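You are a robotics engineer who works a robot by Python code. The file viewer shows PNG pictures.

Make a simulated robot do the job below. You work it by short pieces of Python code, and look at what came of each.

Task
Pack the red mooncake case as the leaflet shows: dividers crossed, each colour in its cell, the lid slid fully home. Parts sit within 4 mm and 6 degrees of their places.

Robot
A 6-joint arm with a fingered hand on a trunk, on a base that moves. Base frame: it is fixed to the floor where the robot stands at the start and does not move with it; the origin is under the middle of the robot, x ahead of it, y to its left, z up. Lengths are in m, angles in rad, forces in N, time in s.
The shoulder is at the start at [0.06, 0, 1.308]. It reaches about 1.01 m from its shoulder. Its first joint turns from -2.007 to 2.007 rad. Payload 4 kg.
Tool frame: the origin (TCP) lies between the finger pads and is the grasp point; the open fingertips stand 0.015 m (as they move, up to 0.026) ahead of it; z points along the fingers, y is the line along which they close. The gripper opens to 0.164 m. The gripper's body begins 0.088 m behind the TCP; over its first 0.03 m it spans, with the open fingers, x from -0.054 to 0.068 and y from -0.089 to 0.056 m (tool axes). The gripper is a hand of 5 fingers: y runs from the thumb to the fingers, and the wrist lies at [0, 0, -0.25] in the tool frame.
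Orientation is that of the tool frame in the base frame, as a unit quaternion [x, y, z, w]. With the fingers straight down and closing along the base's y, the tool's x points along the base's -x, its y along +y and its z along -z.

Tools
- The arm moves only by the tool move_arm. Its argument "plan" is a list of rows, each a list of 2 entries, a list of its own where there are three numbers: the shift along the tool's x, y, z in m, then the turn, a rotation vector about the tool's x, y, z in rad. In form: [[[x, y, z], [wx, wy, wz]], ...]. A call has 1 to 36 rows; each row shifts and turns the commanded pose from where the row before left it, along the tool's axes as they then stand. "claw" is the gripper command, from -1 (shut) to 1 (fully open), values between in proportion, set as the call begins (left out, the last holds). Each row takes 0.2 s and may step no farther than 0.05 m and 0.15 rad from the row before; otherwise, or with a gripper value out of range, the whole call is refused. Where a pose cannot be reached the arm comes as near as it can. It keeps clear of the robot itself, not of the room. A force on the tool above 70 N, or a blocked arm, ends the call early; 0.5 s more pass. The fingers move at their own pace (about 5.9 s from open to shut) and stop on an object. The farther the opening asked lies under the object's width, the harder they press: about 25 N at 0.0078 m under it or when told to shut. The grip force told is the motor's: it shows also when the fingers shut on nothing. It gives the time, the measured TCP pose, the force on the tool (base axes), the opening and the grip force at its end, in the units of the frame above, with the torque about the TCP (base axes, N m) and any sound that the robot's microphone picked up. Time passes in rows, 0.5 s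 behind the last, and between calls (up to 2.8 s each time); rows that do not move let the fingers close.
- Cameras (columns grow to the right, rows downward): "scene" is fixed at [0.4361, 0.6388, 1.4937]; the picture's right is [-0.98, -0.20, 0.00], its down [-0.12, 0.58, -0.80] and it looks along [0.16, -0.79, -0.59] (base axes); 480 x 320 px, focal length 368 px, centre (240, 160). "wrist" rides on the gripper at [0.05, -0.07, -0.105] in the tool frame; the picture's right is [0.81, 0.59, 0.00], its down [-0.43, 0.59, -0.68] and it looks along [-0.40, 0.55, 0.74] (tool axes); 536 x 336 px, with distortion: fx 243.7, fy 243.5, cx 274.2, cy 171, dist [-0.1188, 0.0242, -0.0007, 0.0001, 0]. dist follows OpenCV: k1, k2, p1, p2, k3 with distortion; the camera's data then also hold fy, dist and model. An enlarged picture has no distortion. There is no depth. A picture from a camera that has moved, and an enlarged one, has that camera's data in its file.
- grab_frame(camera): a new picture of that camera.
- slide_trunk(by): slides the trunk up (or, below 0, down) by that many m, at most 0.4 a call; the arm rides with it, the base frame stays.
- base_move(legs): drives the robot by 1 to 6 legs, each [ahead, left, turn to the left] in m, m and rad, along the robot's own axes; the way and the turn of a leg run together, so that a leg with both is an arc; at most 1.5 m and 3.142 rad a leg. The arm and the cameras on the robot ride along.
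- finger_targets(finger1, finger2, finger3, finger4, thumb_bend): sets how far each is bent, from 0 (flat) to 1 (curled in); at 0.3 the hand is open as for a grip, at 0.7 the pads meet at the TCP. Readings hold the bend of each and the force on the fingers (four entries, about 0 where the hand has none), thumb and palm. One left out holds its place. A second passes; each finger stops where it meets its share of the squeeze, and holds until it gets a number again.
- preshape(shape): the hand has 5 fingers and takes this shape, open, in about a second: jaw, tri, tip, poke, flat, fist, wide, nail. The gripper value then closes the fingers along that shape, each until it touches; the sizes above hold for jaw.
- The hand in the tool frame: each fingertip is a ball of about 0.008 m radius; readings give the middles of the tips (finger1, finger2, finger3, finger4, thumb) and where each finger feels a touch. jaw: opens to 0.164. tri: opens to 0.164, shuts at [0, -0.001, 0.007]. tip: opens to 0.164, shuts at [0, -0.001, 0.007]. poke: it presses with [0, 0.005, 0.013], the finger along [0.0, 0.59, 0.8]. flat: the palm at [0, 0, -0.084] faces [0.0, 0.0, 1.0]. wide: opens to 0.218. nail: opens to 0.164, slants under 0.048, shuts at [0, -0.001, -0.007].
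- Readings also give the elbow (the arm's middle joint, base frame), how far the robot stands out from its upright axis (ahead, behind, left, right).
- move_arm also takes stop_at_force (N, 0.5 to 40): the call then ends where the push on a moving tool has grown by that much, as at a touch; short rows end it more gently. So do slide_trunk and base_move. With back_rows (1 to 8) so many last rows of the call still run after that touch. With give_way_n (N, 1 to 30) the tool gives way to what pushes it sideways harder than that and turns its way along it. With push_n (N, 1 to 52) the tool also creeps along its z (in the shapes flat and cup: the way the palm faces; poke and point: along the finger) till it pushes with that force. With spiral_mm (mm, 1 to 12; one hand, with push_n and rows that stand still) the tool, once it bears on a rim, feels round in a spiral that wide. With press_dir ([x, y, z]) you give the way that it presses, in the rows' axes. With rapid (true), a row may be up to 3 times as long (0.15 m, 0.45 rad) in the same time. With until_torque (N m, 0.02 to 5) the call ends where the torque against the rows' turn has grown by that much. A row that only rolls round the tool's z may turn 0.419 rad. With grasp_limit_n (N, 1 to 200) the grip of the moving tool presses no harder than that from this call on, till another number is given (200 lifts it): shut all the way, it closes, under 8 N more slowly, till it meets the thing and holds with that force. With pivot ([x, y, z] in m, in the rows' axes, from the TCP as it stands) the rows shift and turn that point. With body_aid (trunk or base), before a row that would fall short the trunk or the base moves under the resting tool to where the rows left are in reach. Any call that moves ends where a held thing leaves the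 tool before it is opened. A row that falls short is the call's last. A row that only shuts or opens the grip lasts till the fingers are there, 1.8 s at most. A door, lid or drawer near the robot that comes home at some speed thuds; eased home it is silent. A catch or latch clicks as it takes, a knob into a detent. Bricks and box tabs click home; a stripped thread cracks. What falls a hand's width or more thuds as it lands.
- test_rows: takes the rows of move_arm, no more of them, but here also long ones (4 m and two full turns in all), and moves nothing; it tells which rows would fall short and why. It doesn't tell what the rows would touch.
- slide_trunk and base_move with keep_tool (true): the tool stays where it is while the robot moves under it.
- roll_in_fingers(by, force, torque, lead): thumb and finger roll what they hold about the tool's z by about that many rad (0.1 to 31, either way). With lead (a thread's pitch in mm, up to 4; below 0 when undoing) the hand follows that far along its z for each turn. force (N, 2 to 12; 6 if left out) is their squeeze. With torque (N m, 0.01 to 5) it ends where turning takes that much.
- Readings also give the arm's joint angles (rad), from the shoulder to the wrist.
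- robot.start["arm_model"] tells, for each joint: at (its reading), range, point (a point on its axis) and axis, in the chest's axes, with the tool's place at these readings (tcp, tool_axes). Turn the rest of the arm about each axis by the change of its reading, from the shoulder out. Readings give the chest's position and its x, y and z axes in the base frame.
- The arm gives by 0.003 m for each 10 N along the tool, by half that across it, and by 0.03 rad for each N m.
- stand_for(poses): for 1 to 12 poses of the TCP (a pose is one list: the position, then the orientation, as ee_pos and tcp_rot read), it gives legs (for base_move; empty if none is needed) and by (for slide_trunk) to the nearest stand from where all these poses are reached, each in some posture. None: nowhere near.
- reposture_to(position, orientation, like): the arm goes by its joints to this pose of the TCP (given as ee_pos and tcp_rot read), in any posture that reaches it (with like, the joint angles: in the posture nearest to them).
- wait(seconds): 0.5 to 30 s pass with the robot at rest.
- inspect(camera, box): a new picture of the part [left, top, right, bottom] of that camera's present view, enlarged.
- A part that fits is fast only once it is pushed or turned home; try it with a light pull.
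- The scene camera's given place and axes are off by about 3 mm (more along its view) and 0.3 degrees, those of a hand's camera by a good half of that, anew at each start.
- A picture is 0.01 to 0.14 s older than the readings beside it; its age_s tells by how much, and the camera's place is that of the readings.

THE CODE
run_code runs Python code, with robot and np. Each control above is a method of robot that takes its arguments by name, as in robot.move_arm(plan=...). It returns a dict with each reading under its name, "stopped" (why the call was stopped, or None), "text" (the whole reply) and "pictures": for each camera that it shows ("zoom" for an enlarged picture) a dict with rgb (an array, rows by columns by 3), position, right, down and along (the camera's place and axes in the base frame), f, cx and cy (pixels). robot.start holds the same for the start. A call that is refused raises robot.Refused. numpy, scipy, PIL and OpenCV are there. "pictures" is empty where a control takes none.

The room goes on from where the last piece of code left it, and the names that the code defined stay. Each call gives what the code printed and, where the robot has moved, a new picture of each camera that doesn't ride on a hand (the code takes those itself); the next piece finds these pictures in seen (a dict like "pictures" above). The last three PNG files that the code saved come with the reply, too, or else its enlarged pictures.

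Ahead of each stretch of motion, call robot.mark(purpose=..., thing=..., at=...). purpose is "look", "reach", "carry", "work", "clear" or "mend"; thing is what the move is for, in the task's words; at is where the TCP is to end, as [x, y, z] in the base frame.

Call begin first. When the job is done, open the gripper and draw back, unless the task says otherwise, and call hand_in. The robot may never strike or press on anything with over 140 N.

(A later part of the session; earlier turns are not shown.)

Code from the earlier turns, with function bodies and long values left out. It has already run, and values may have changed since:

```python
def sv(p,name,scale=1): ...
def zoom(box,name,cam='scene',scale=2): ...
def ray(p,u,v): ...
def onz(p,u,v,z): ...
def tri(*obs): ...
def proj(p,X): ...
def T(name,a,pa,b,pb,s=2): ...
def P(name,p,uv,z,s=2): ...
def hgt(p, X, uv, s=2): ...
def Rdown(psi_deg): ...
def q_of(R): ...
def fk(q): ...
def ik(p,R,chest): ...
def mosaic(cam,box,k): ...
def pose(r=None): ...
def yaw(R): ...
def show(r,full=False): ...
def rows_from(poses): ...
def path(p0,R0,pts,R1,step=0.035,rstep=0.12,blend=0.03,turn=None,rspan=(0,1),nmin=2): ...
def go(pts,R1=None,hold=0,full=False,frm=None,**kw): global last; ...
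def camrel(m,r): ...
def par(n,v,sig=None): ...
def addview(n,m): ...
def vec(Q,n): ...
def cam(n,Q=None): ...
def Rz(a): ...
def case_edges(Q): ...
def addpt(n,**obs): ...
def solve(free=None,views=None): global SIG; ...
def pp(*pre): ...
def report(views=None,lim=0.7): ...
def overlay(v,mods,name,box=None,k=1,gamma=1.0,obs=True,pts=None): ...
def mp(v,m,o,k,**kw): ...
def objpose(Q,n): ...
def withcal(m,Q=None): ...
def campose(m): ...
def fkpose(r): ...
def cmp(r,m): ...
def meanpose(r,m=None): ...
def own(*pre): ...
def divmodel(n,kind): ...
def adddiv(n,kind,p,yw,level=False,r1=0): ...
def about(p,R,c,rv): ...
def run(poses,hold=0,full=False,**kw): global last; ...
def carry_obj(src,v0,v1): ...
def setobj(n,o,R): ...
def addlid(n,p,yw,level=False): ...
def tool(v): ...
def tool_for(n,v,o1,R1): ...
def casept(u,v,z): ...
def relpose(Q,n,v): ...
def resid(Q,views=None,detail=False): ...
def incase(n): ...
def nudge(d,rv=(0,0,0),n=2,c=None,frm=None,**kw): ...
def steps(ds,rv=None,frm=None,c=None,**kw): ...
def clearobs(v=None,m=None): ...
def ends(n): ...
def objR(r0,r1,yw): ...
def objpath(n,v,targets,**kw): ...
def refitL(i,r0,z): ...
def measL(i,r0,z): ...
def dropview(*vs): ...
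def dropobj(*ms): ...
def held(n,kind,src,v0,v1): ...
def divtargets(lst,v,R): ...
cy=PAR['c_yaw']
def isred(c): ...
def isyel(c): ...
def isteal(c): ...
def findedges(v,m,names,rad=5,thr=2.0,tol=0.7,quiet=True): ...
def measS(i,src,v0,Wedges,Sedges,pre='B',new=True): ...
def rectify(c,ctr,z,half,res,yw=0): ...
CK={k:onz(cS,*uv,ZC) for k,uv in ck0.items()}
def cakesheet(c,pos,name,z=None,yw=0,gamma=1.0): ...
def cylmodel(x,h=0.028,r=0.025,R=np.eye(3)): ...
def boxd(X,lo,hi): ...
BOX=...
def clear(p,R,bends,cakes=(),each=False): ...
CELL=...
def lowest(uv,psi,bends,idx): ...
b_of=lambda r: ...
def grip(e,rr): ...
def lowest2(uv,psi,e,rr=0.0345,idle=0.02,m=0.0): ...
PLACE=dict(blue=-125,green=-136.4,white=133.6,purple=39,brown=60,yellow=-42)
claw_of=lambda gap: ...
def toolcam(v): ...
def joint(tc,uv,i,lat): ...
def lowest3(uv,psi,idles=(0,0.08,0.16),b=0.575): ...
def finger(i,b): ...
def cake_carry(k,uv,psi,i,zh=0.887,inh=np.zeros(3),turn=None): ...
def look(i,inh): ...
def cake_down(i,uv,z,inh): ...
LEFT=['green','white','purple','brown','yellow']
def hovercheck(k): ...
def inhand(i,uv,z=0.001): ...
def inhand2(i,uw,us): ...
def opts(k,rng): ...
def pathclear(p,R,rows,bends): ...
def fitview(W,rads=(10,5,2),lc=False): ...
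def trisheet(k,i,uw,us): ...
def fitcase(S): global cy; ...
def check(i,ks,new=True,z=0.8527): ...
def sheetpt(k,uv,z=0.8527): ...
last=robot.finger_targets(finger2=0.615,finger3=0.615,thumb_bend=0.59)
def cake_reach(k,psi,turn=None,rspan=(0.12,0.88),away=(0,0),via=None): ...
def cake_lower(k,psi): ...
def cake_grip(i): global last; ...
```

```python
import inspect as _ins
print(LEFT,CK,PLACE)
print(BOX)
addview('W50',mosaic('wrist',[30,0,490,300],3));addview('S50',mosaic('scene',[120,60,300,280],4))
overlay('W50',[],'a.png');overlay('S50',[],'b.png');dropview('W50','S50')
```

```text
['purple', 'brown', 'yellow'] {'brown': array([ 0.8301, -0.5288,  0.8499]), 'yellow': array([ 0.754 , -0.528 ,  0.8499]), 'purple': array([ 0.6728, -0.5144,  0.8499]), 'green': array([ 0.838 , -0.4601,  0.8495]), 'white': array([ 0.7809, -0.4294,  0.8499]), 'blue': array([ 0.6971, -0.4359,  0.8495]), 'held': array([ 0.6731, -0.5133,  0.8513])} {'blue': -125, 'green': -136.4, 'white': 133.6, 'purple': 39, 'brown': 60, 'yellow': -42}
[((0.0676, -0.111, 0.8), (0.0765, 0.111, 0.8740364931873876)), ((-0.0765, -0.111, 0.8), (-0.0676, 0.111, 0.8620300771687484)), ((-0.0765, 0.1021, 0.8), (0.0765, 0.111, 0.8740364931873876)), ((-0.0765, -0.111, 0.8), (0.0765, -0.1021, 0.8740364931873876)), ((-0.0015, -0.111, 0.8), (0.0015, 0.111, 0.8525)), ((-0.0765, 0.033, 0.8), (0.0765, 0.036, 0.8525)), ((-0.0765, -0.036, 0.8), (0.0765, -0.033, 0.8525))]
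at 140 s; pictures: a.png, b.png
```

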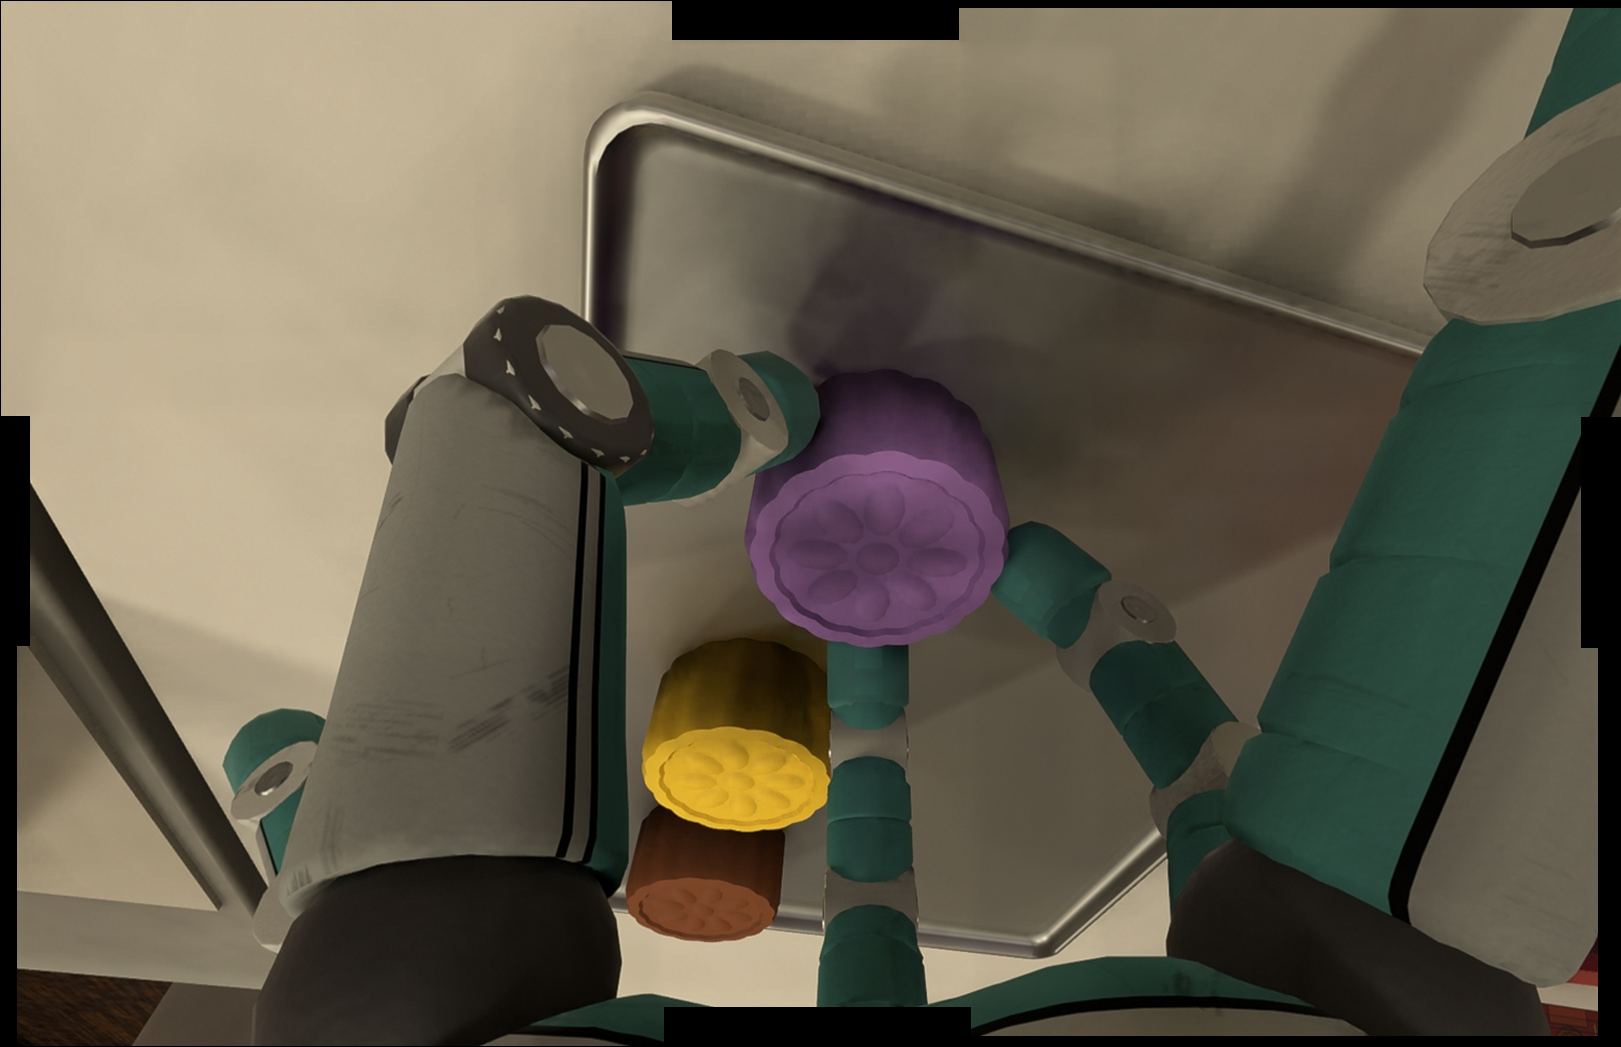

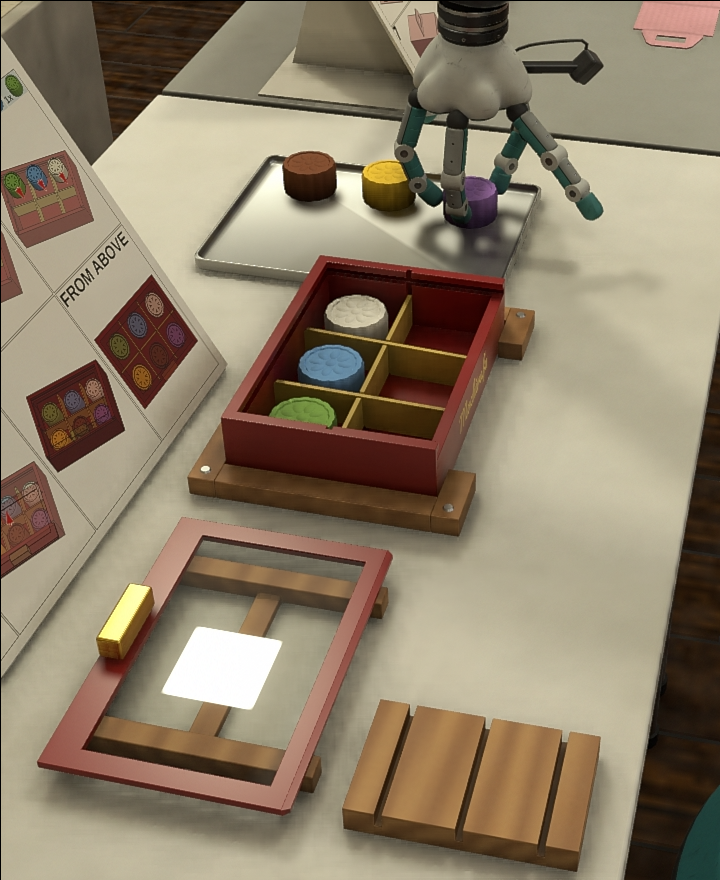

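```python
LEFT.remove('purple')
def cake_carry(k,uv,psi,i,zh=0.893,inh=np.zeros(3),turn=None,via=None,rspan=(0.12,0.85),dry=False):
    R1=Rdown(psi);pt=casept(*uv,zh)-R1@(inh*[1,1,0])
    p,R=meanpose(last);pts=[[p[0],p[1],0.925]]+([list(via)+[0.925]] if via else [])+[[pt[0],pt[1],0.925],pt]
    kw=dict(step=0.025,blend=0.025,rspan=rspan,turn=turn)
    pc=pathclear(p,R,path(p,R,pts,R1,**kw),last['bend']);print(pc)
    if dry: return
    assert min(pc[2:])>=6
    robot.mark(purpose='carry',thing=k+' mooncake',at=[float(pt[0]),float(pt[1]),0.872])
    go(pts,R1,frm=(p,R),hold=1,full=True,**kw)
    look(i,inh)
INH=np.array([0,0.001,0.001])
for z in (0.875,0.872,0.869,0.866):
    print(z,[(ps,int(1e4*clear(casept(*CELL['purple'],z),Rdown(ps),[0,.57,.57,0,.58]))/10) for ps in range(21,64,3)])
cake_carry('purple',CELL['purple'],39,50,inh=INH)
```

```text
0.875 [(21, -0.4), (24, -0.1), (27, 0.1), (30, 0.6), (33, 1.2), (36, 1.9), (39, 1.1), (42, -0.1), (45, -1.4), (48, -2.6), (51, -3.6), (54, -4.5), (57, -5.3), (60, -6.2), (63, -7.0)]
0.872 [(21, -3.1), (24, -2.6), (27, -2.1), (30, -1.4), (33, -0.7), (36, 0.1), (39, 0.0), (42, -1.3), (45, -2.6), (48, -3.9), (51, -4.9), (54, -5.7), (57, -6.6), (60, -7.6), (63, -8.5)]
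0.869 [(21, -4.9), (24, -4.2), (27, -3.5), (30, -2.8), (33, -2.0), (36, -1.1), (39, -1.0), (42, -2.5), (45, -3.9), (48, -5.1), (51, -6.2), (54, -6.9), (57, -8.0), (60, -9.0), (63, -9.3)]
0.866 [(21, -6.4), (24, -5.7), (27, -4.9), (30, -4.1), (33, -3.3), (36, -2.4), (39, -2.6), (42, -3.9), (45, -5.1), (48, -6.4), (51, -7.3), (54, -8.2), (57, -9.3), (60, -9.9), (63, -9.9)]
[15, 26, 44, 65, 76, 80, 69, 54, 41, 36, 36, 36, 30, 17, 10]
t 144.8 p [ 0.6519 -0.2909  0.8939] psi 38.92 zax [ 0.0027  0.0009 -1.    ] F [-0.3, -0.3, -0.7] T [0.0, 0.03, -0.01] gap 0.1048 ff 5.2 stopped None
  bend [0.0, 0.58, 0.58, 0.0, 0.6] forces [0.0, 2.9, 2.9, 0.1, 3.9, 0.0] 
  tips [[0.1174, -0.0388, -0.0155], [0.0191, 0.0258, 0.0063], [-0.0186, 0.0257, 0.0071], [-0.1162, -0.0364, -0.0145], [-0.0005, -0.028, 0.007]] 
  q [0.002, 0.866, 0.0, 1.899, 0.003, 0.375, -0.689]
  extra {'touch': [None, [0.0146, 0.0204, 0.0066], [-0.0163, 0.0202, 0.0068], None, [-0.0011, -0.0221, 0.0074]], "joints allow a turn about the tool's z of": [3.665, -2.269]}
fit (np.int64(298), 326)
tool in case [-35.6 -69.5 893.8] cake [-34.8 -68.9 892.8] read [-35.4 -69.7 894. ]
at 145 s; pictures: scene, a.png, b.png
```

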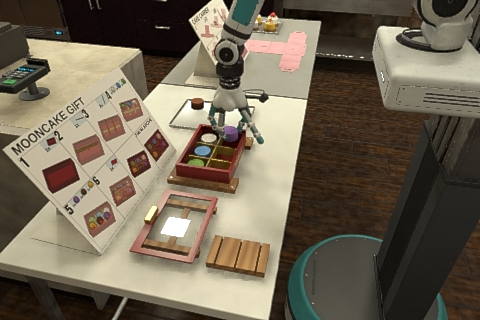

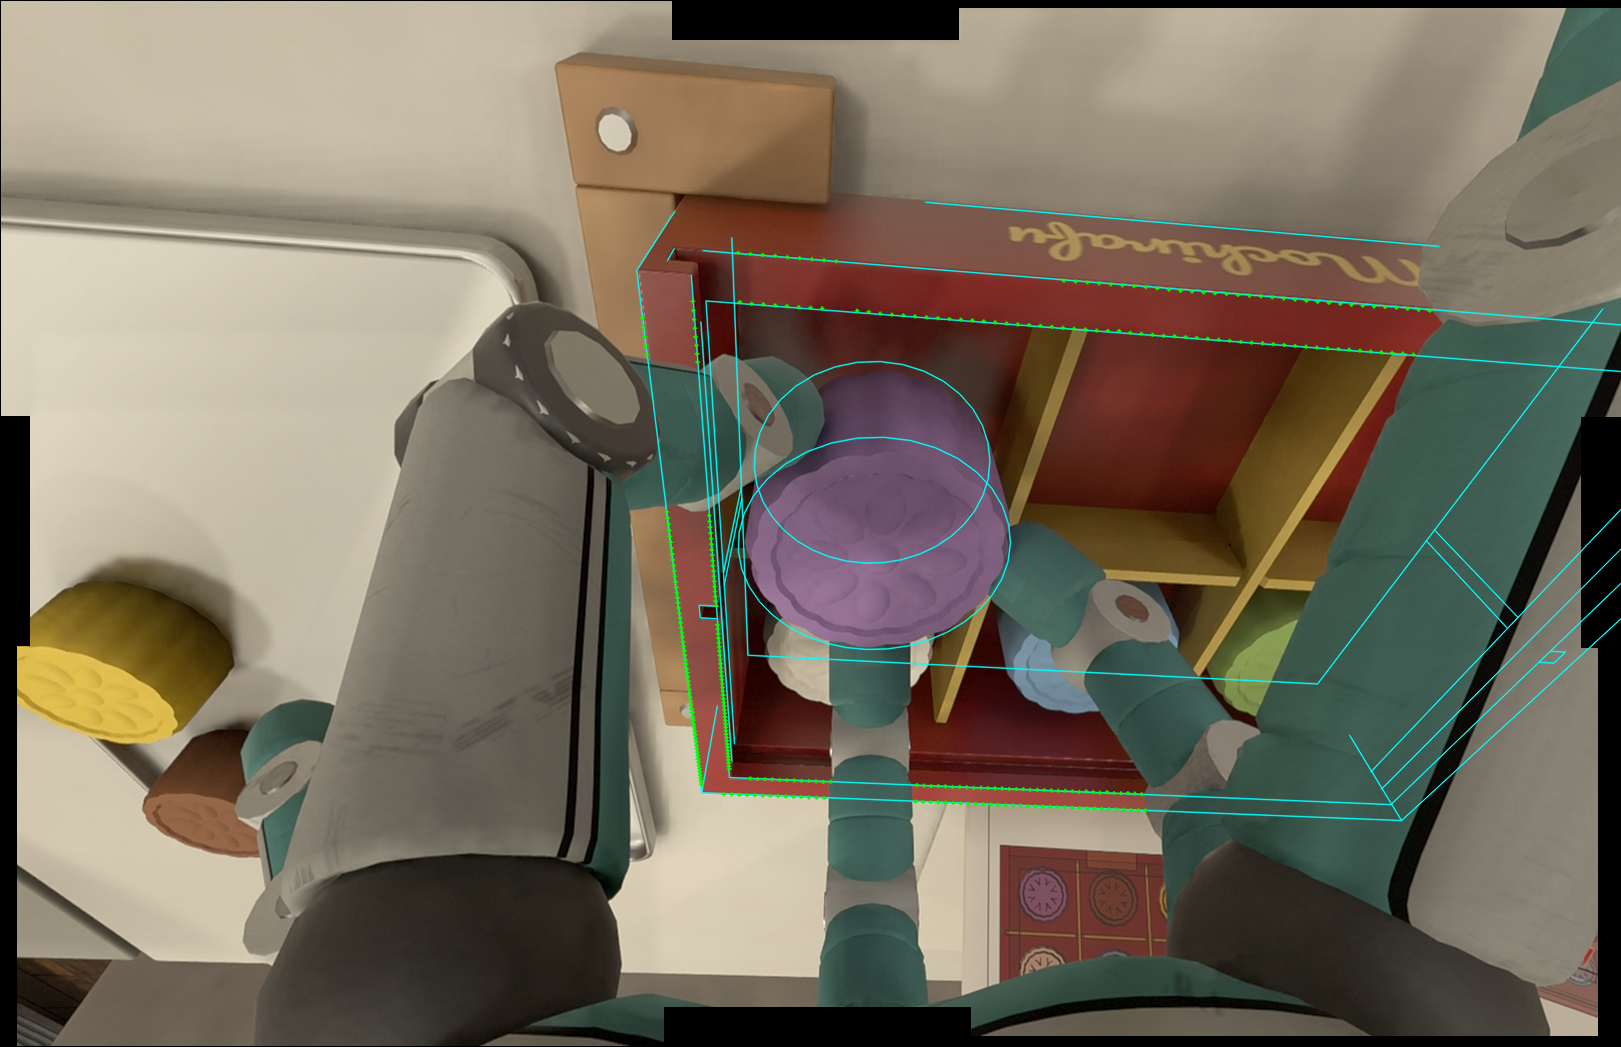

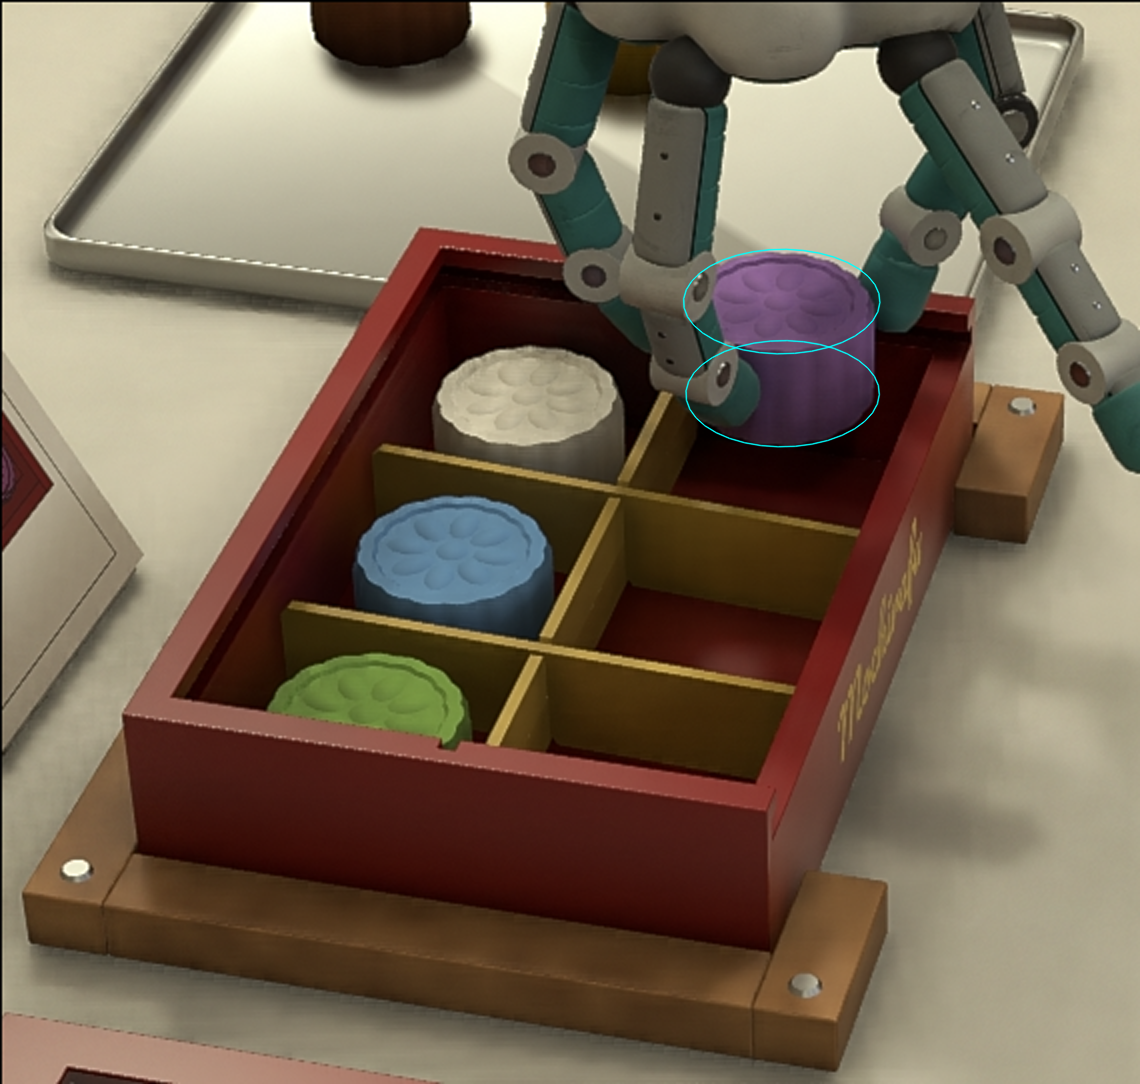

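```python
INH=inhand2(50,(876,558),(779,300))
for dv in (0,0.0005,0.001):
  for du in (0,-0.0005,-0.001):
    pt=casept(CELL['purple'][0]+du,CELL['purple'][1]+dv,0.875)-Rdown(39)@(INH*[1,1,0])
    print(du,dv,np.round(1e3*clear(pt,Rdown(39),[0,.58,.58,0,.60],each=True),1),np.round(1e3*clear(pt,Rdown(39),[0,.555,.555,0,.576],each=True),1))
```

```text
in hand [-0.0001  0.0016  0.0009] [0.0002 0.0002] case [-34.4 -68.6 892.9]
0 0 [51.7  8.6  8.6 49.   2.5] [51.7  8.3  8.4 49.  -0.2]
-0.0005 0 [52.1  8.6  8.6 49.   2.5] [52.1  8.3  8.3 49.  -0.2]
-0.001 0 [52.4  8.6  8.7 49.   2.5] [52.4  8.3  8.3 49.  -0.2]
0 0.0005 [51.7  8.6  8.6 48.6  3. ] [51.7  8.3  8.4 48.6  0.3]
-0.0005 0.0005 [52.1  8.6  8.6 48.6  3. ] [52.1  8.3  8.3 48.6  0.3]
-0.001 0.0005 [52.4  8.6  8.7 48.6  3. ] [52.4  8.3  8.3 48.6  0.3]
0 0.001 [51.7  8.5  8.6 48.2  3.4] [51.7  8.4  8.4 48.2  0.7]
-0.0005 0.001 [52.1  8.5  8.6 48.2  3.4] [52.1  8.4  8.3 48.2  0.7]
-0.001 0.001 [52.4  8.5  8.7 48.2  3.4] [52.4  8.4  8.3 48.2  0.7]
at 145 s; pictures: none, as the robot has not moved
```

```python
cake_down(50,(CELL['purple'][0]-0.0008,CELL['purple'][1]-0.0002),0.874,INH)
look(51,INH)
print(last['finger forces'],last['touch'])
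```

```text
clear [51.8  7.7  7.6 48.4  2. ] [51.8  7.4  7.3 48.4 -2. ]
t 146.2 p [ 0.6493 -0.2925  0.8729] psi 38.92 zax [ 0.0009  0.0018 -1.    ] F [-1.4, -0.2, -1.4] T [-0.03, 0.01, -0.03] gap 0.1048 ff 4.9 stopped None
  extra {'touch': [None, [0.0148, 0.0212, 0.007], [-0.0152, 0.0208, 0.0068], None, [-0.0013, -0.0219, 0.0074]], "joints allow a turn about the tool's z of": [3.665, -2.269]}
fit (np.int64(289), 315)
tool in case [-37.2 -70.6 873.2] cake [-35.9 -69.6 872.4] read [-37.5 -70.8 873.5]
[0.0, 2.8, 3.0, 0.0, 4.0, 0.0] [None, [0.0148, 0.0212, 0.007], [-0.0152, 0.0208, 0.0068], None, [-0.0013, -0.0219, 0.0074]]
at 146 s; pictures: scene, a.png, b.png
```

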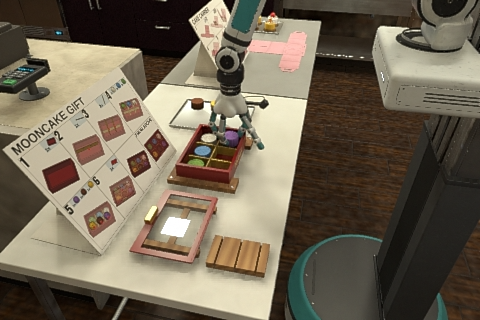

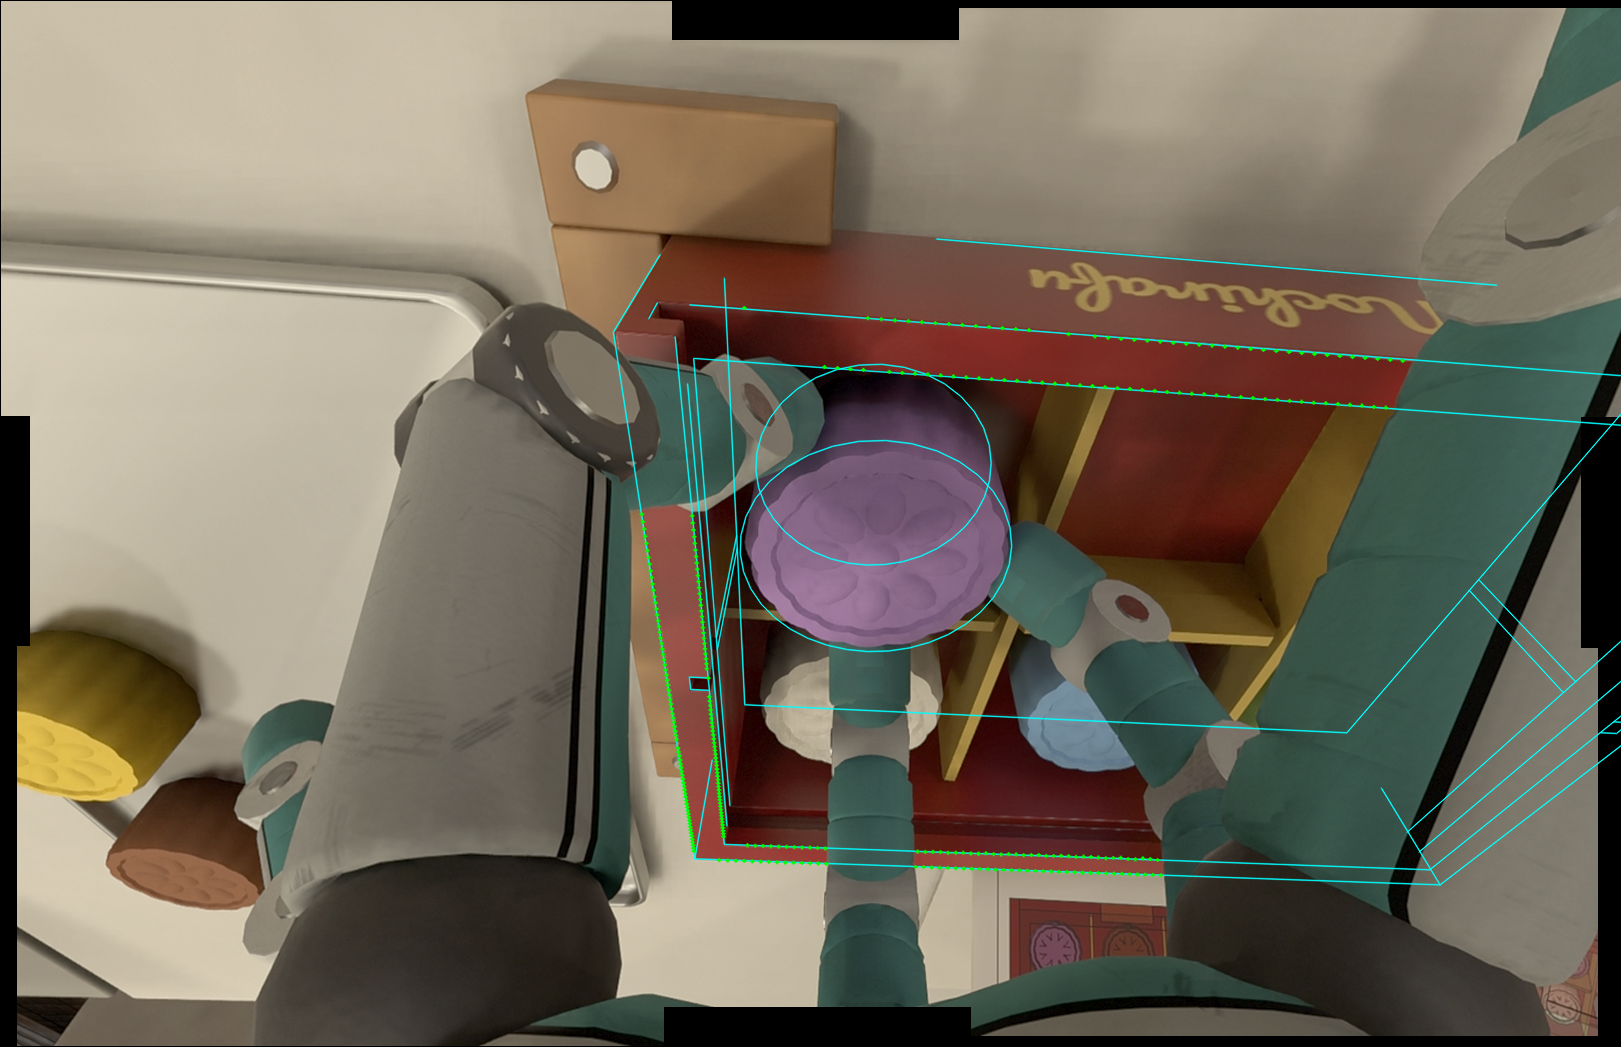

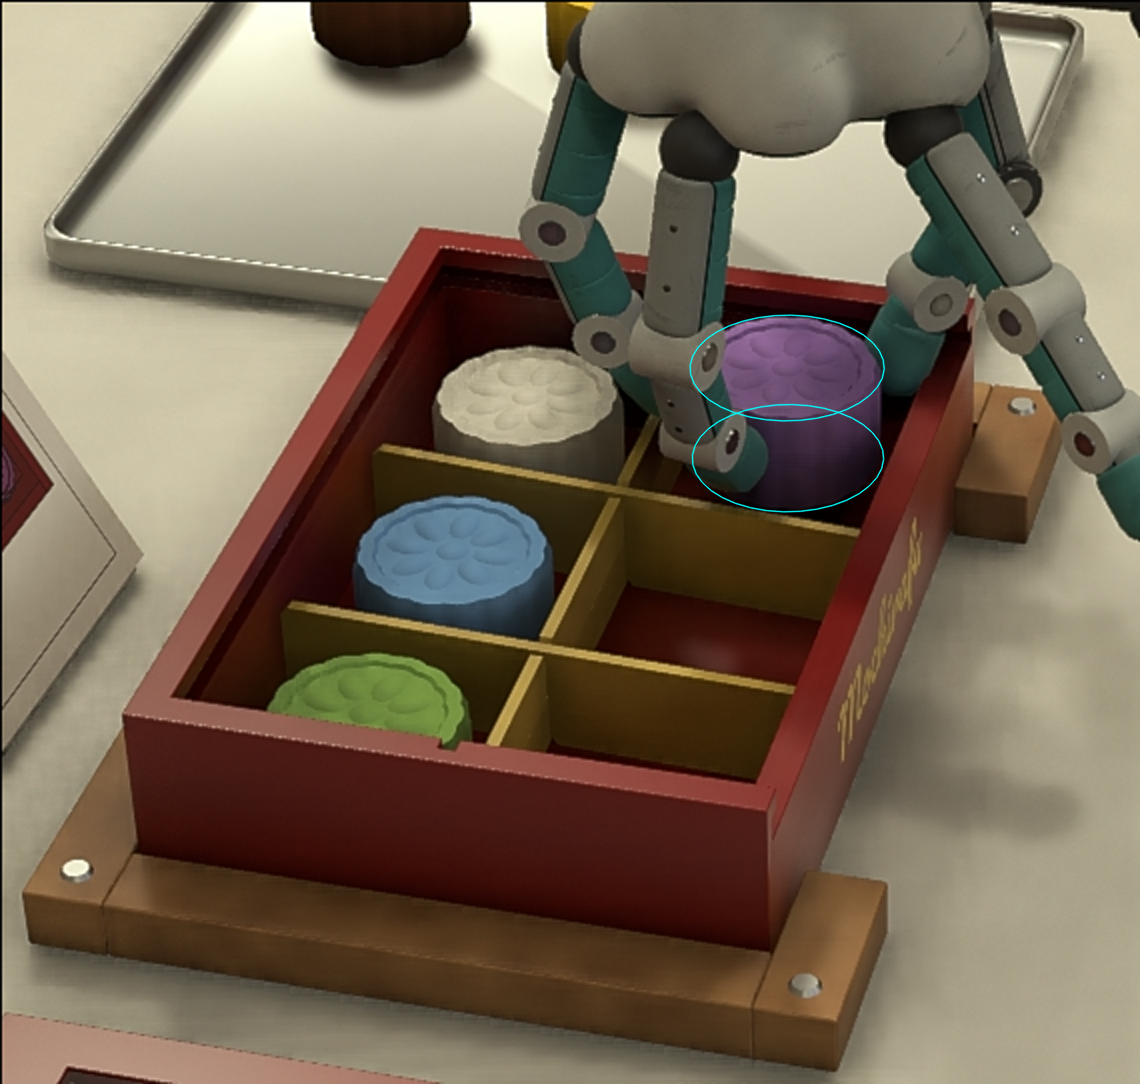

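```python
def release(k):
    global last
    robot.mark(purpose='clear',thing=k+' mooncake',at=list(map(float,pose(last)[0])))
    last=robot.finger_targets(finger2=0.555,finger3=0.555,thumb_bend=0.578);show(last,True)
release('purple')
check(52,['purple','white','blue'])
```

```text
t 147.4 p [ 0.6512 -0.2913  0.8752] psi 38.92 zax [ 0.  0. -1.] F [1.3, -0.1, 2.5] T [-0.04, 0.04, 0.02] gap 0.1042 ff 1.7 stopped None
  bend [0.0, 0.55, 0.55, 0.0, 0.57] forces [0.0, 0.1, 0.1, 0.1, 3.4, 0.0] 
  tips [[0.1174, -0.0388, -0.0155], [0.0223, 0.0312, 0.0072], [-0.0212, 0.0299, 0.007], [-0.1126, -0.0358, -0.0103], [0.0, -0.0343, 0.0059]] 
  q [0.003, 0.915, 0.0, 1.876, 0.0, 0.351, -0.686]
  extra {'mean force': [1.24, 1.43, 0.84], 'touch': [None, None, None, None, [0.0013, -0.0401, 0.0084]]}
case [ 0.6872 -0.2228 -0.0243]
fit (np.int64(293), 324)
tool in case [-34.7 -69.1 874.7]
at 147 s; pictures: scene, a.png
```

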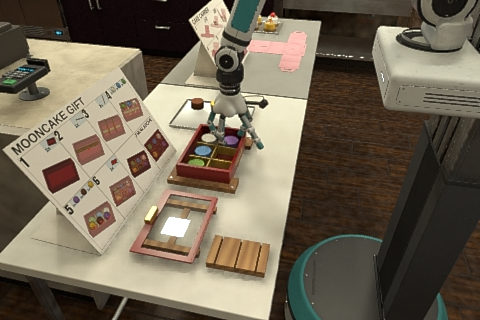

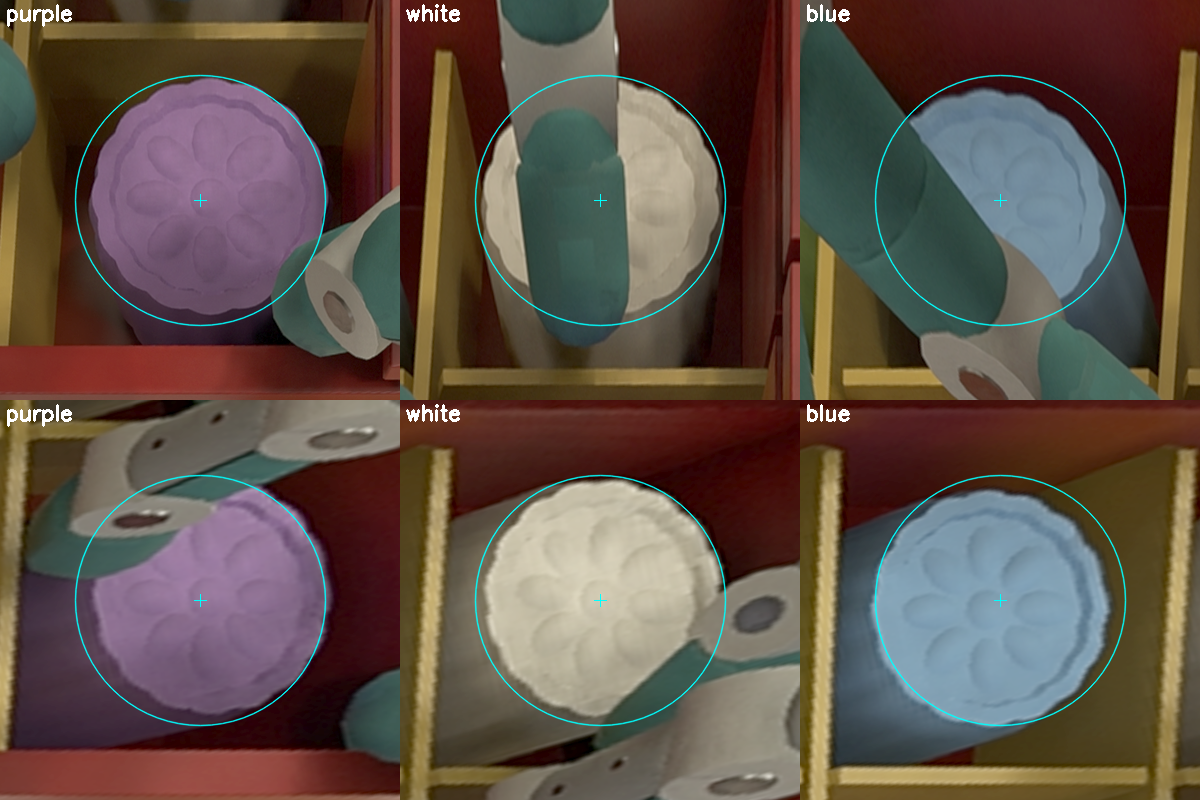

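```python
opts('yellow',range(-60,40,8))
addview('Sh',mosaic('scene',[165,85,255,135],6));cakesheet(cam('Sh'),{j:CK[j] for j in LEFT},'a.png',yw=cy);dropview('Sh')
cakesheet(cam('W52'),{j:CK[j] for j in LEFT},'b.png',yw=cy)
```

```text
-60 [ 48.   3.  56. 119.  69.]
-52 [ 57.  -1.  51. 118.  73.]
-44 [ 66.  -3.  46. 116.  76.]
-36 [ 73.  -4.  41. 115.  78.]
-28 [ 71.  -3.  35. 112.  80.]
-20 [ 68.  -0.  29. 110.  81.]
-12 [ 69.   4.  23. 106.  82.]
-4 [ 72.  10.  16. 102.  83.]
4 [77. 17.  9. 97. 83.]
12 [85. 24.  3. 92. 82.]
20 [94. 30. -1. 86. 81.]
28 [106.  36.  -3.  79.  80.]
36 [115.  42.  -4.  72.  78.]
at 147 s; pictures: a.png, b.png
```

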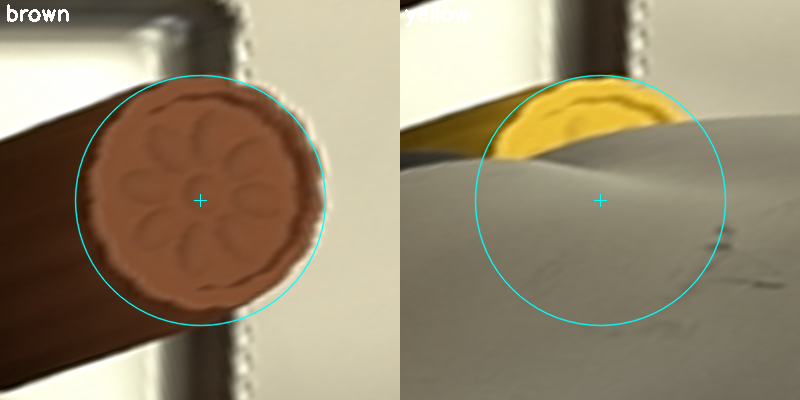

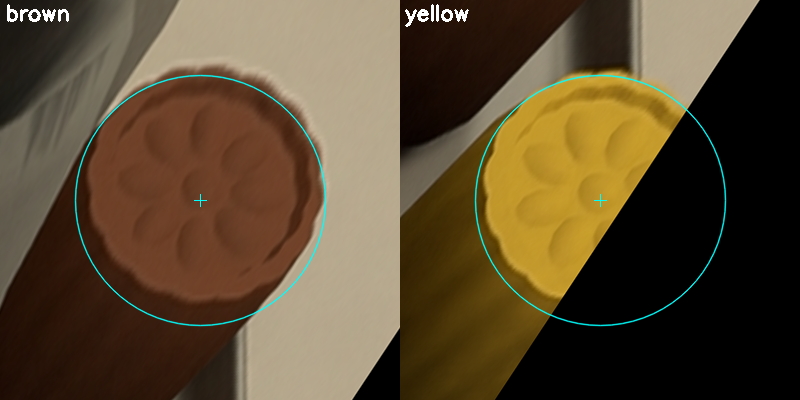

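```python
CK['brown']=CK['brown']+[0.0013,-0.0003,0];CK['yellow']=CK['yellow']+[0.001,0,0]
cake_reach('yellow',0,away=(0.014,0.008))
```

```text
[1, 14, 34, 37, 38, 36, 41, 53, 53, 58, 60, 60, 44, 28, 20]
t 151.5 p [ 0.7547 -0.5282  0.8809] psi -0.08 zax [-0.     -0.0028 -1.    ] F [0.8, 0.0, -0.7] T [-0.02, 0.03, -0.01] gap 0.0632 ff 0.0 stopped None
  extra {"joints allow a turn about the tool's z of": [3.316, -2.618]}
off [-0.6 -0.3 32. ]
at 152 s; pictures: scene, a.png, b.png
```

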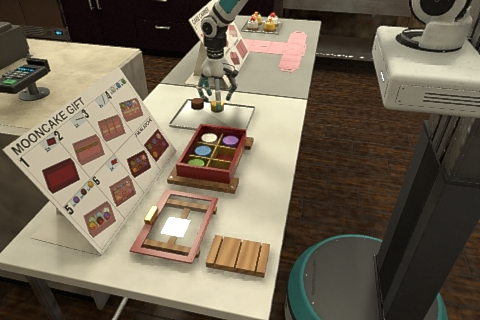

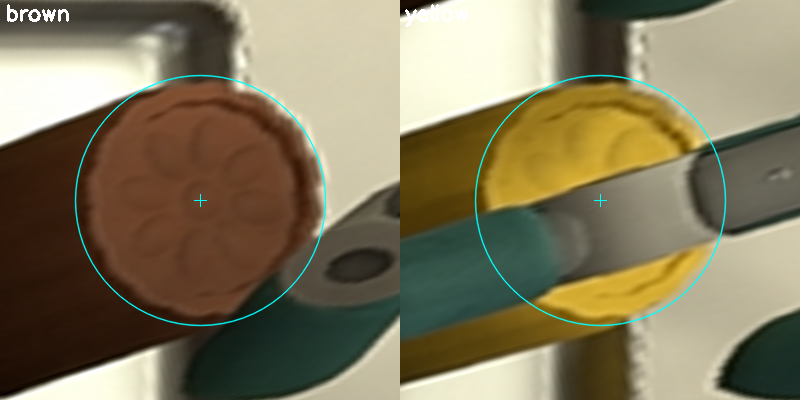

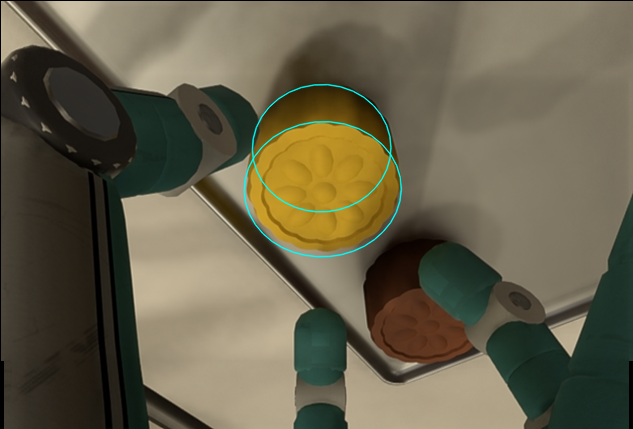

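```python
cake_lower('yellow',0)
if last['stopped'] is None: cake_grip(53)
```

```text
t 153.2 p [ 0.7552 -0.527   0.8494] psi -0.08 zax [-0.     -0.0028 -1.    ] F [-0.2, -0.8, 0.5] T [-0.06, 0.02, 0.02] gap 0.0632 ff 0.0 stopped None
  extra {"joints allow a turn about the tool's z of": [3.316, -2.618]}
off [-0.   1.1 -1.2]
t 154.5 p [ 0.7554 -0.527   0.8498] psi -0.08 zax [-0.     -0.0028 -1.    ] F [-0.8, -0.1, 0.5] T [0.02, -0.03, 0.01] gap 0.1048 ff 2.9 stopped None
  bend [0.0, 0.58, 0.58, 0.0, 0.6] forces [0.0, 1.3, 1.7, 0.1, 2.5, 0.0] 
  tips [[0.1186, -0.0371, -0.0163], [0.0186, 0.0256, 0.0079], [-0.0194, 0.0257, 0.0073], [-0.1126, -0.0358, -0.0103], [-0.0002, -0.0288, 0.0072]] 
  q [0.382, 1.223, 0.0, 1.237, -0.002, 0.677, -0.384]
  extra {'mean force': [0.11, -0.07, 0.09], 'touch': [None, [0.0149, 0.0206, 0.0075], [-0.0144, 0.0207, 0.0063], None, [0.0003, -0.0233, 0.0066]]}
at 154 s; pictures: scene, a.png, b.png
```

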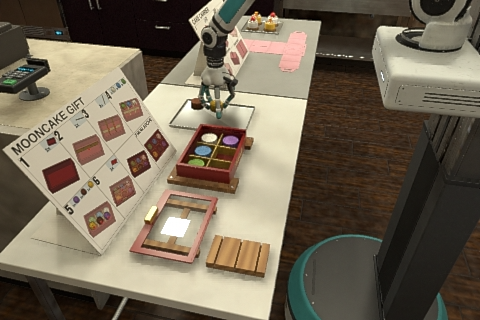

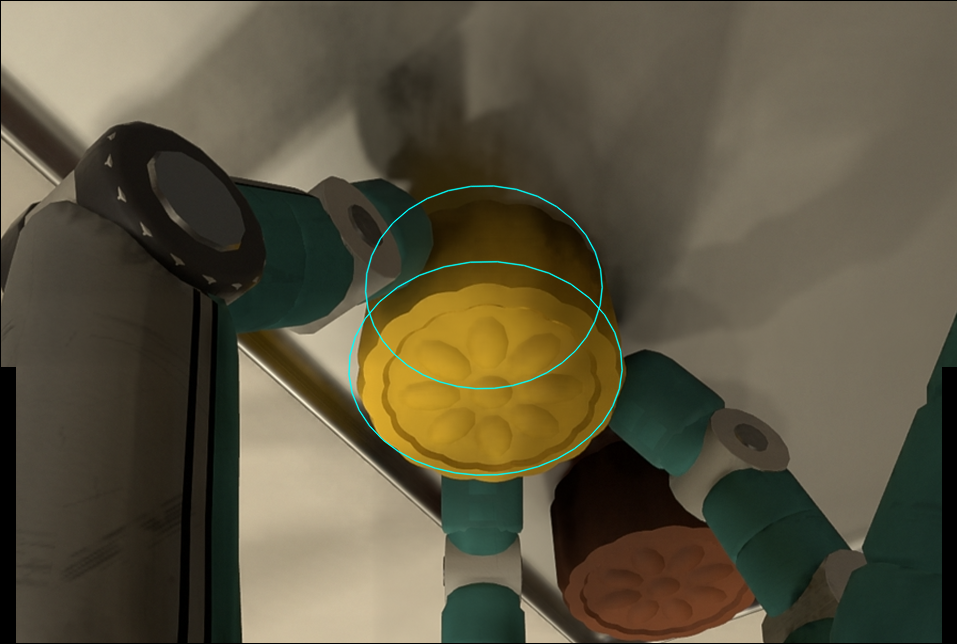

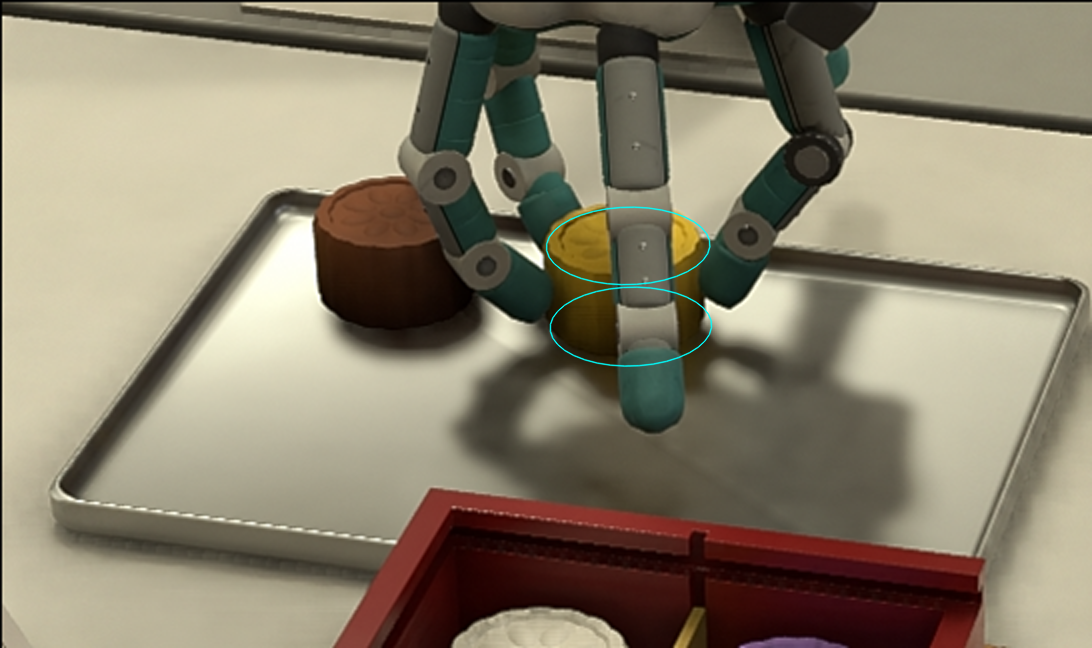

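```python
LEFT.remove('yellow')
INH=np.array([0,0.0016,0.0003])
cake_carry('yellow',CELL['yellow'],-41,53,inh=INH)
```

```text
[16, 25, 43, 62, 69, 57, 53, 55, 62, 49, 39, 36, 37, 37, 45, 54, 53, 53, 49, 31, 16, 10]
t 159.9 p [ 0.6515 -0.1556  0.8938] psi -40.46 zax [-0.0024  0.0099 -0.9999] F [1.1, -0.3, -0.3] T [0.01, 0.01, 0.0] gap 0.1075 ff 5.6 stopped None
  bend [0.0, 0.58, 0.58, 0.0, 0.61] forces [0.0, 3.2, 3.0, 0.0, 4.7, 0.0] 
  tips [[0.119, -0.0388, -0.0179], [0.0186, 0.0256, 0.0079], [-0.0179, 0.0264, 0.0069], [-0.1126, -0.0358, -0.0103], [-0.0006, -0.0282, 0.0072]] 
  q [-0.269, 0.892, 0.0, 1.836, 0.03, 0.412, 0.946]
  extra {'touch': [None, [0.0154, 0.0216, 0.0084], [-0.0145, 0.0207, 0.007], None, [0.0001, -0.0225, 0.0071]], "joints allow a turn about the tool's z of": [1.92, -3.84]}
fit (np.int64(506), 513)
tool in case [-37.   67.9 892.6] cake [-35.8  66.9 892.3] read [-37.4  66.8 893.4]
at 160 s; pictures: scene, a.png, b.png
```

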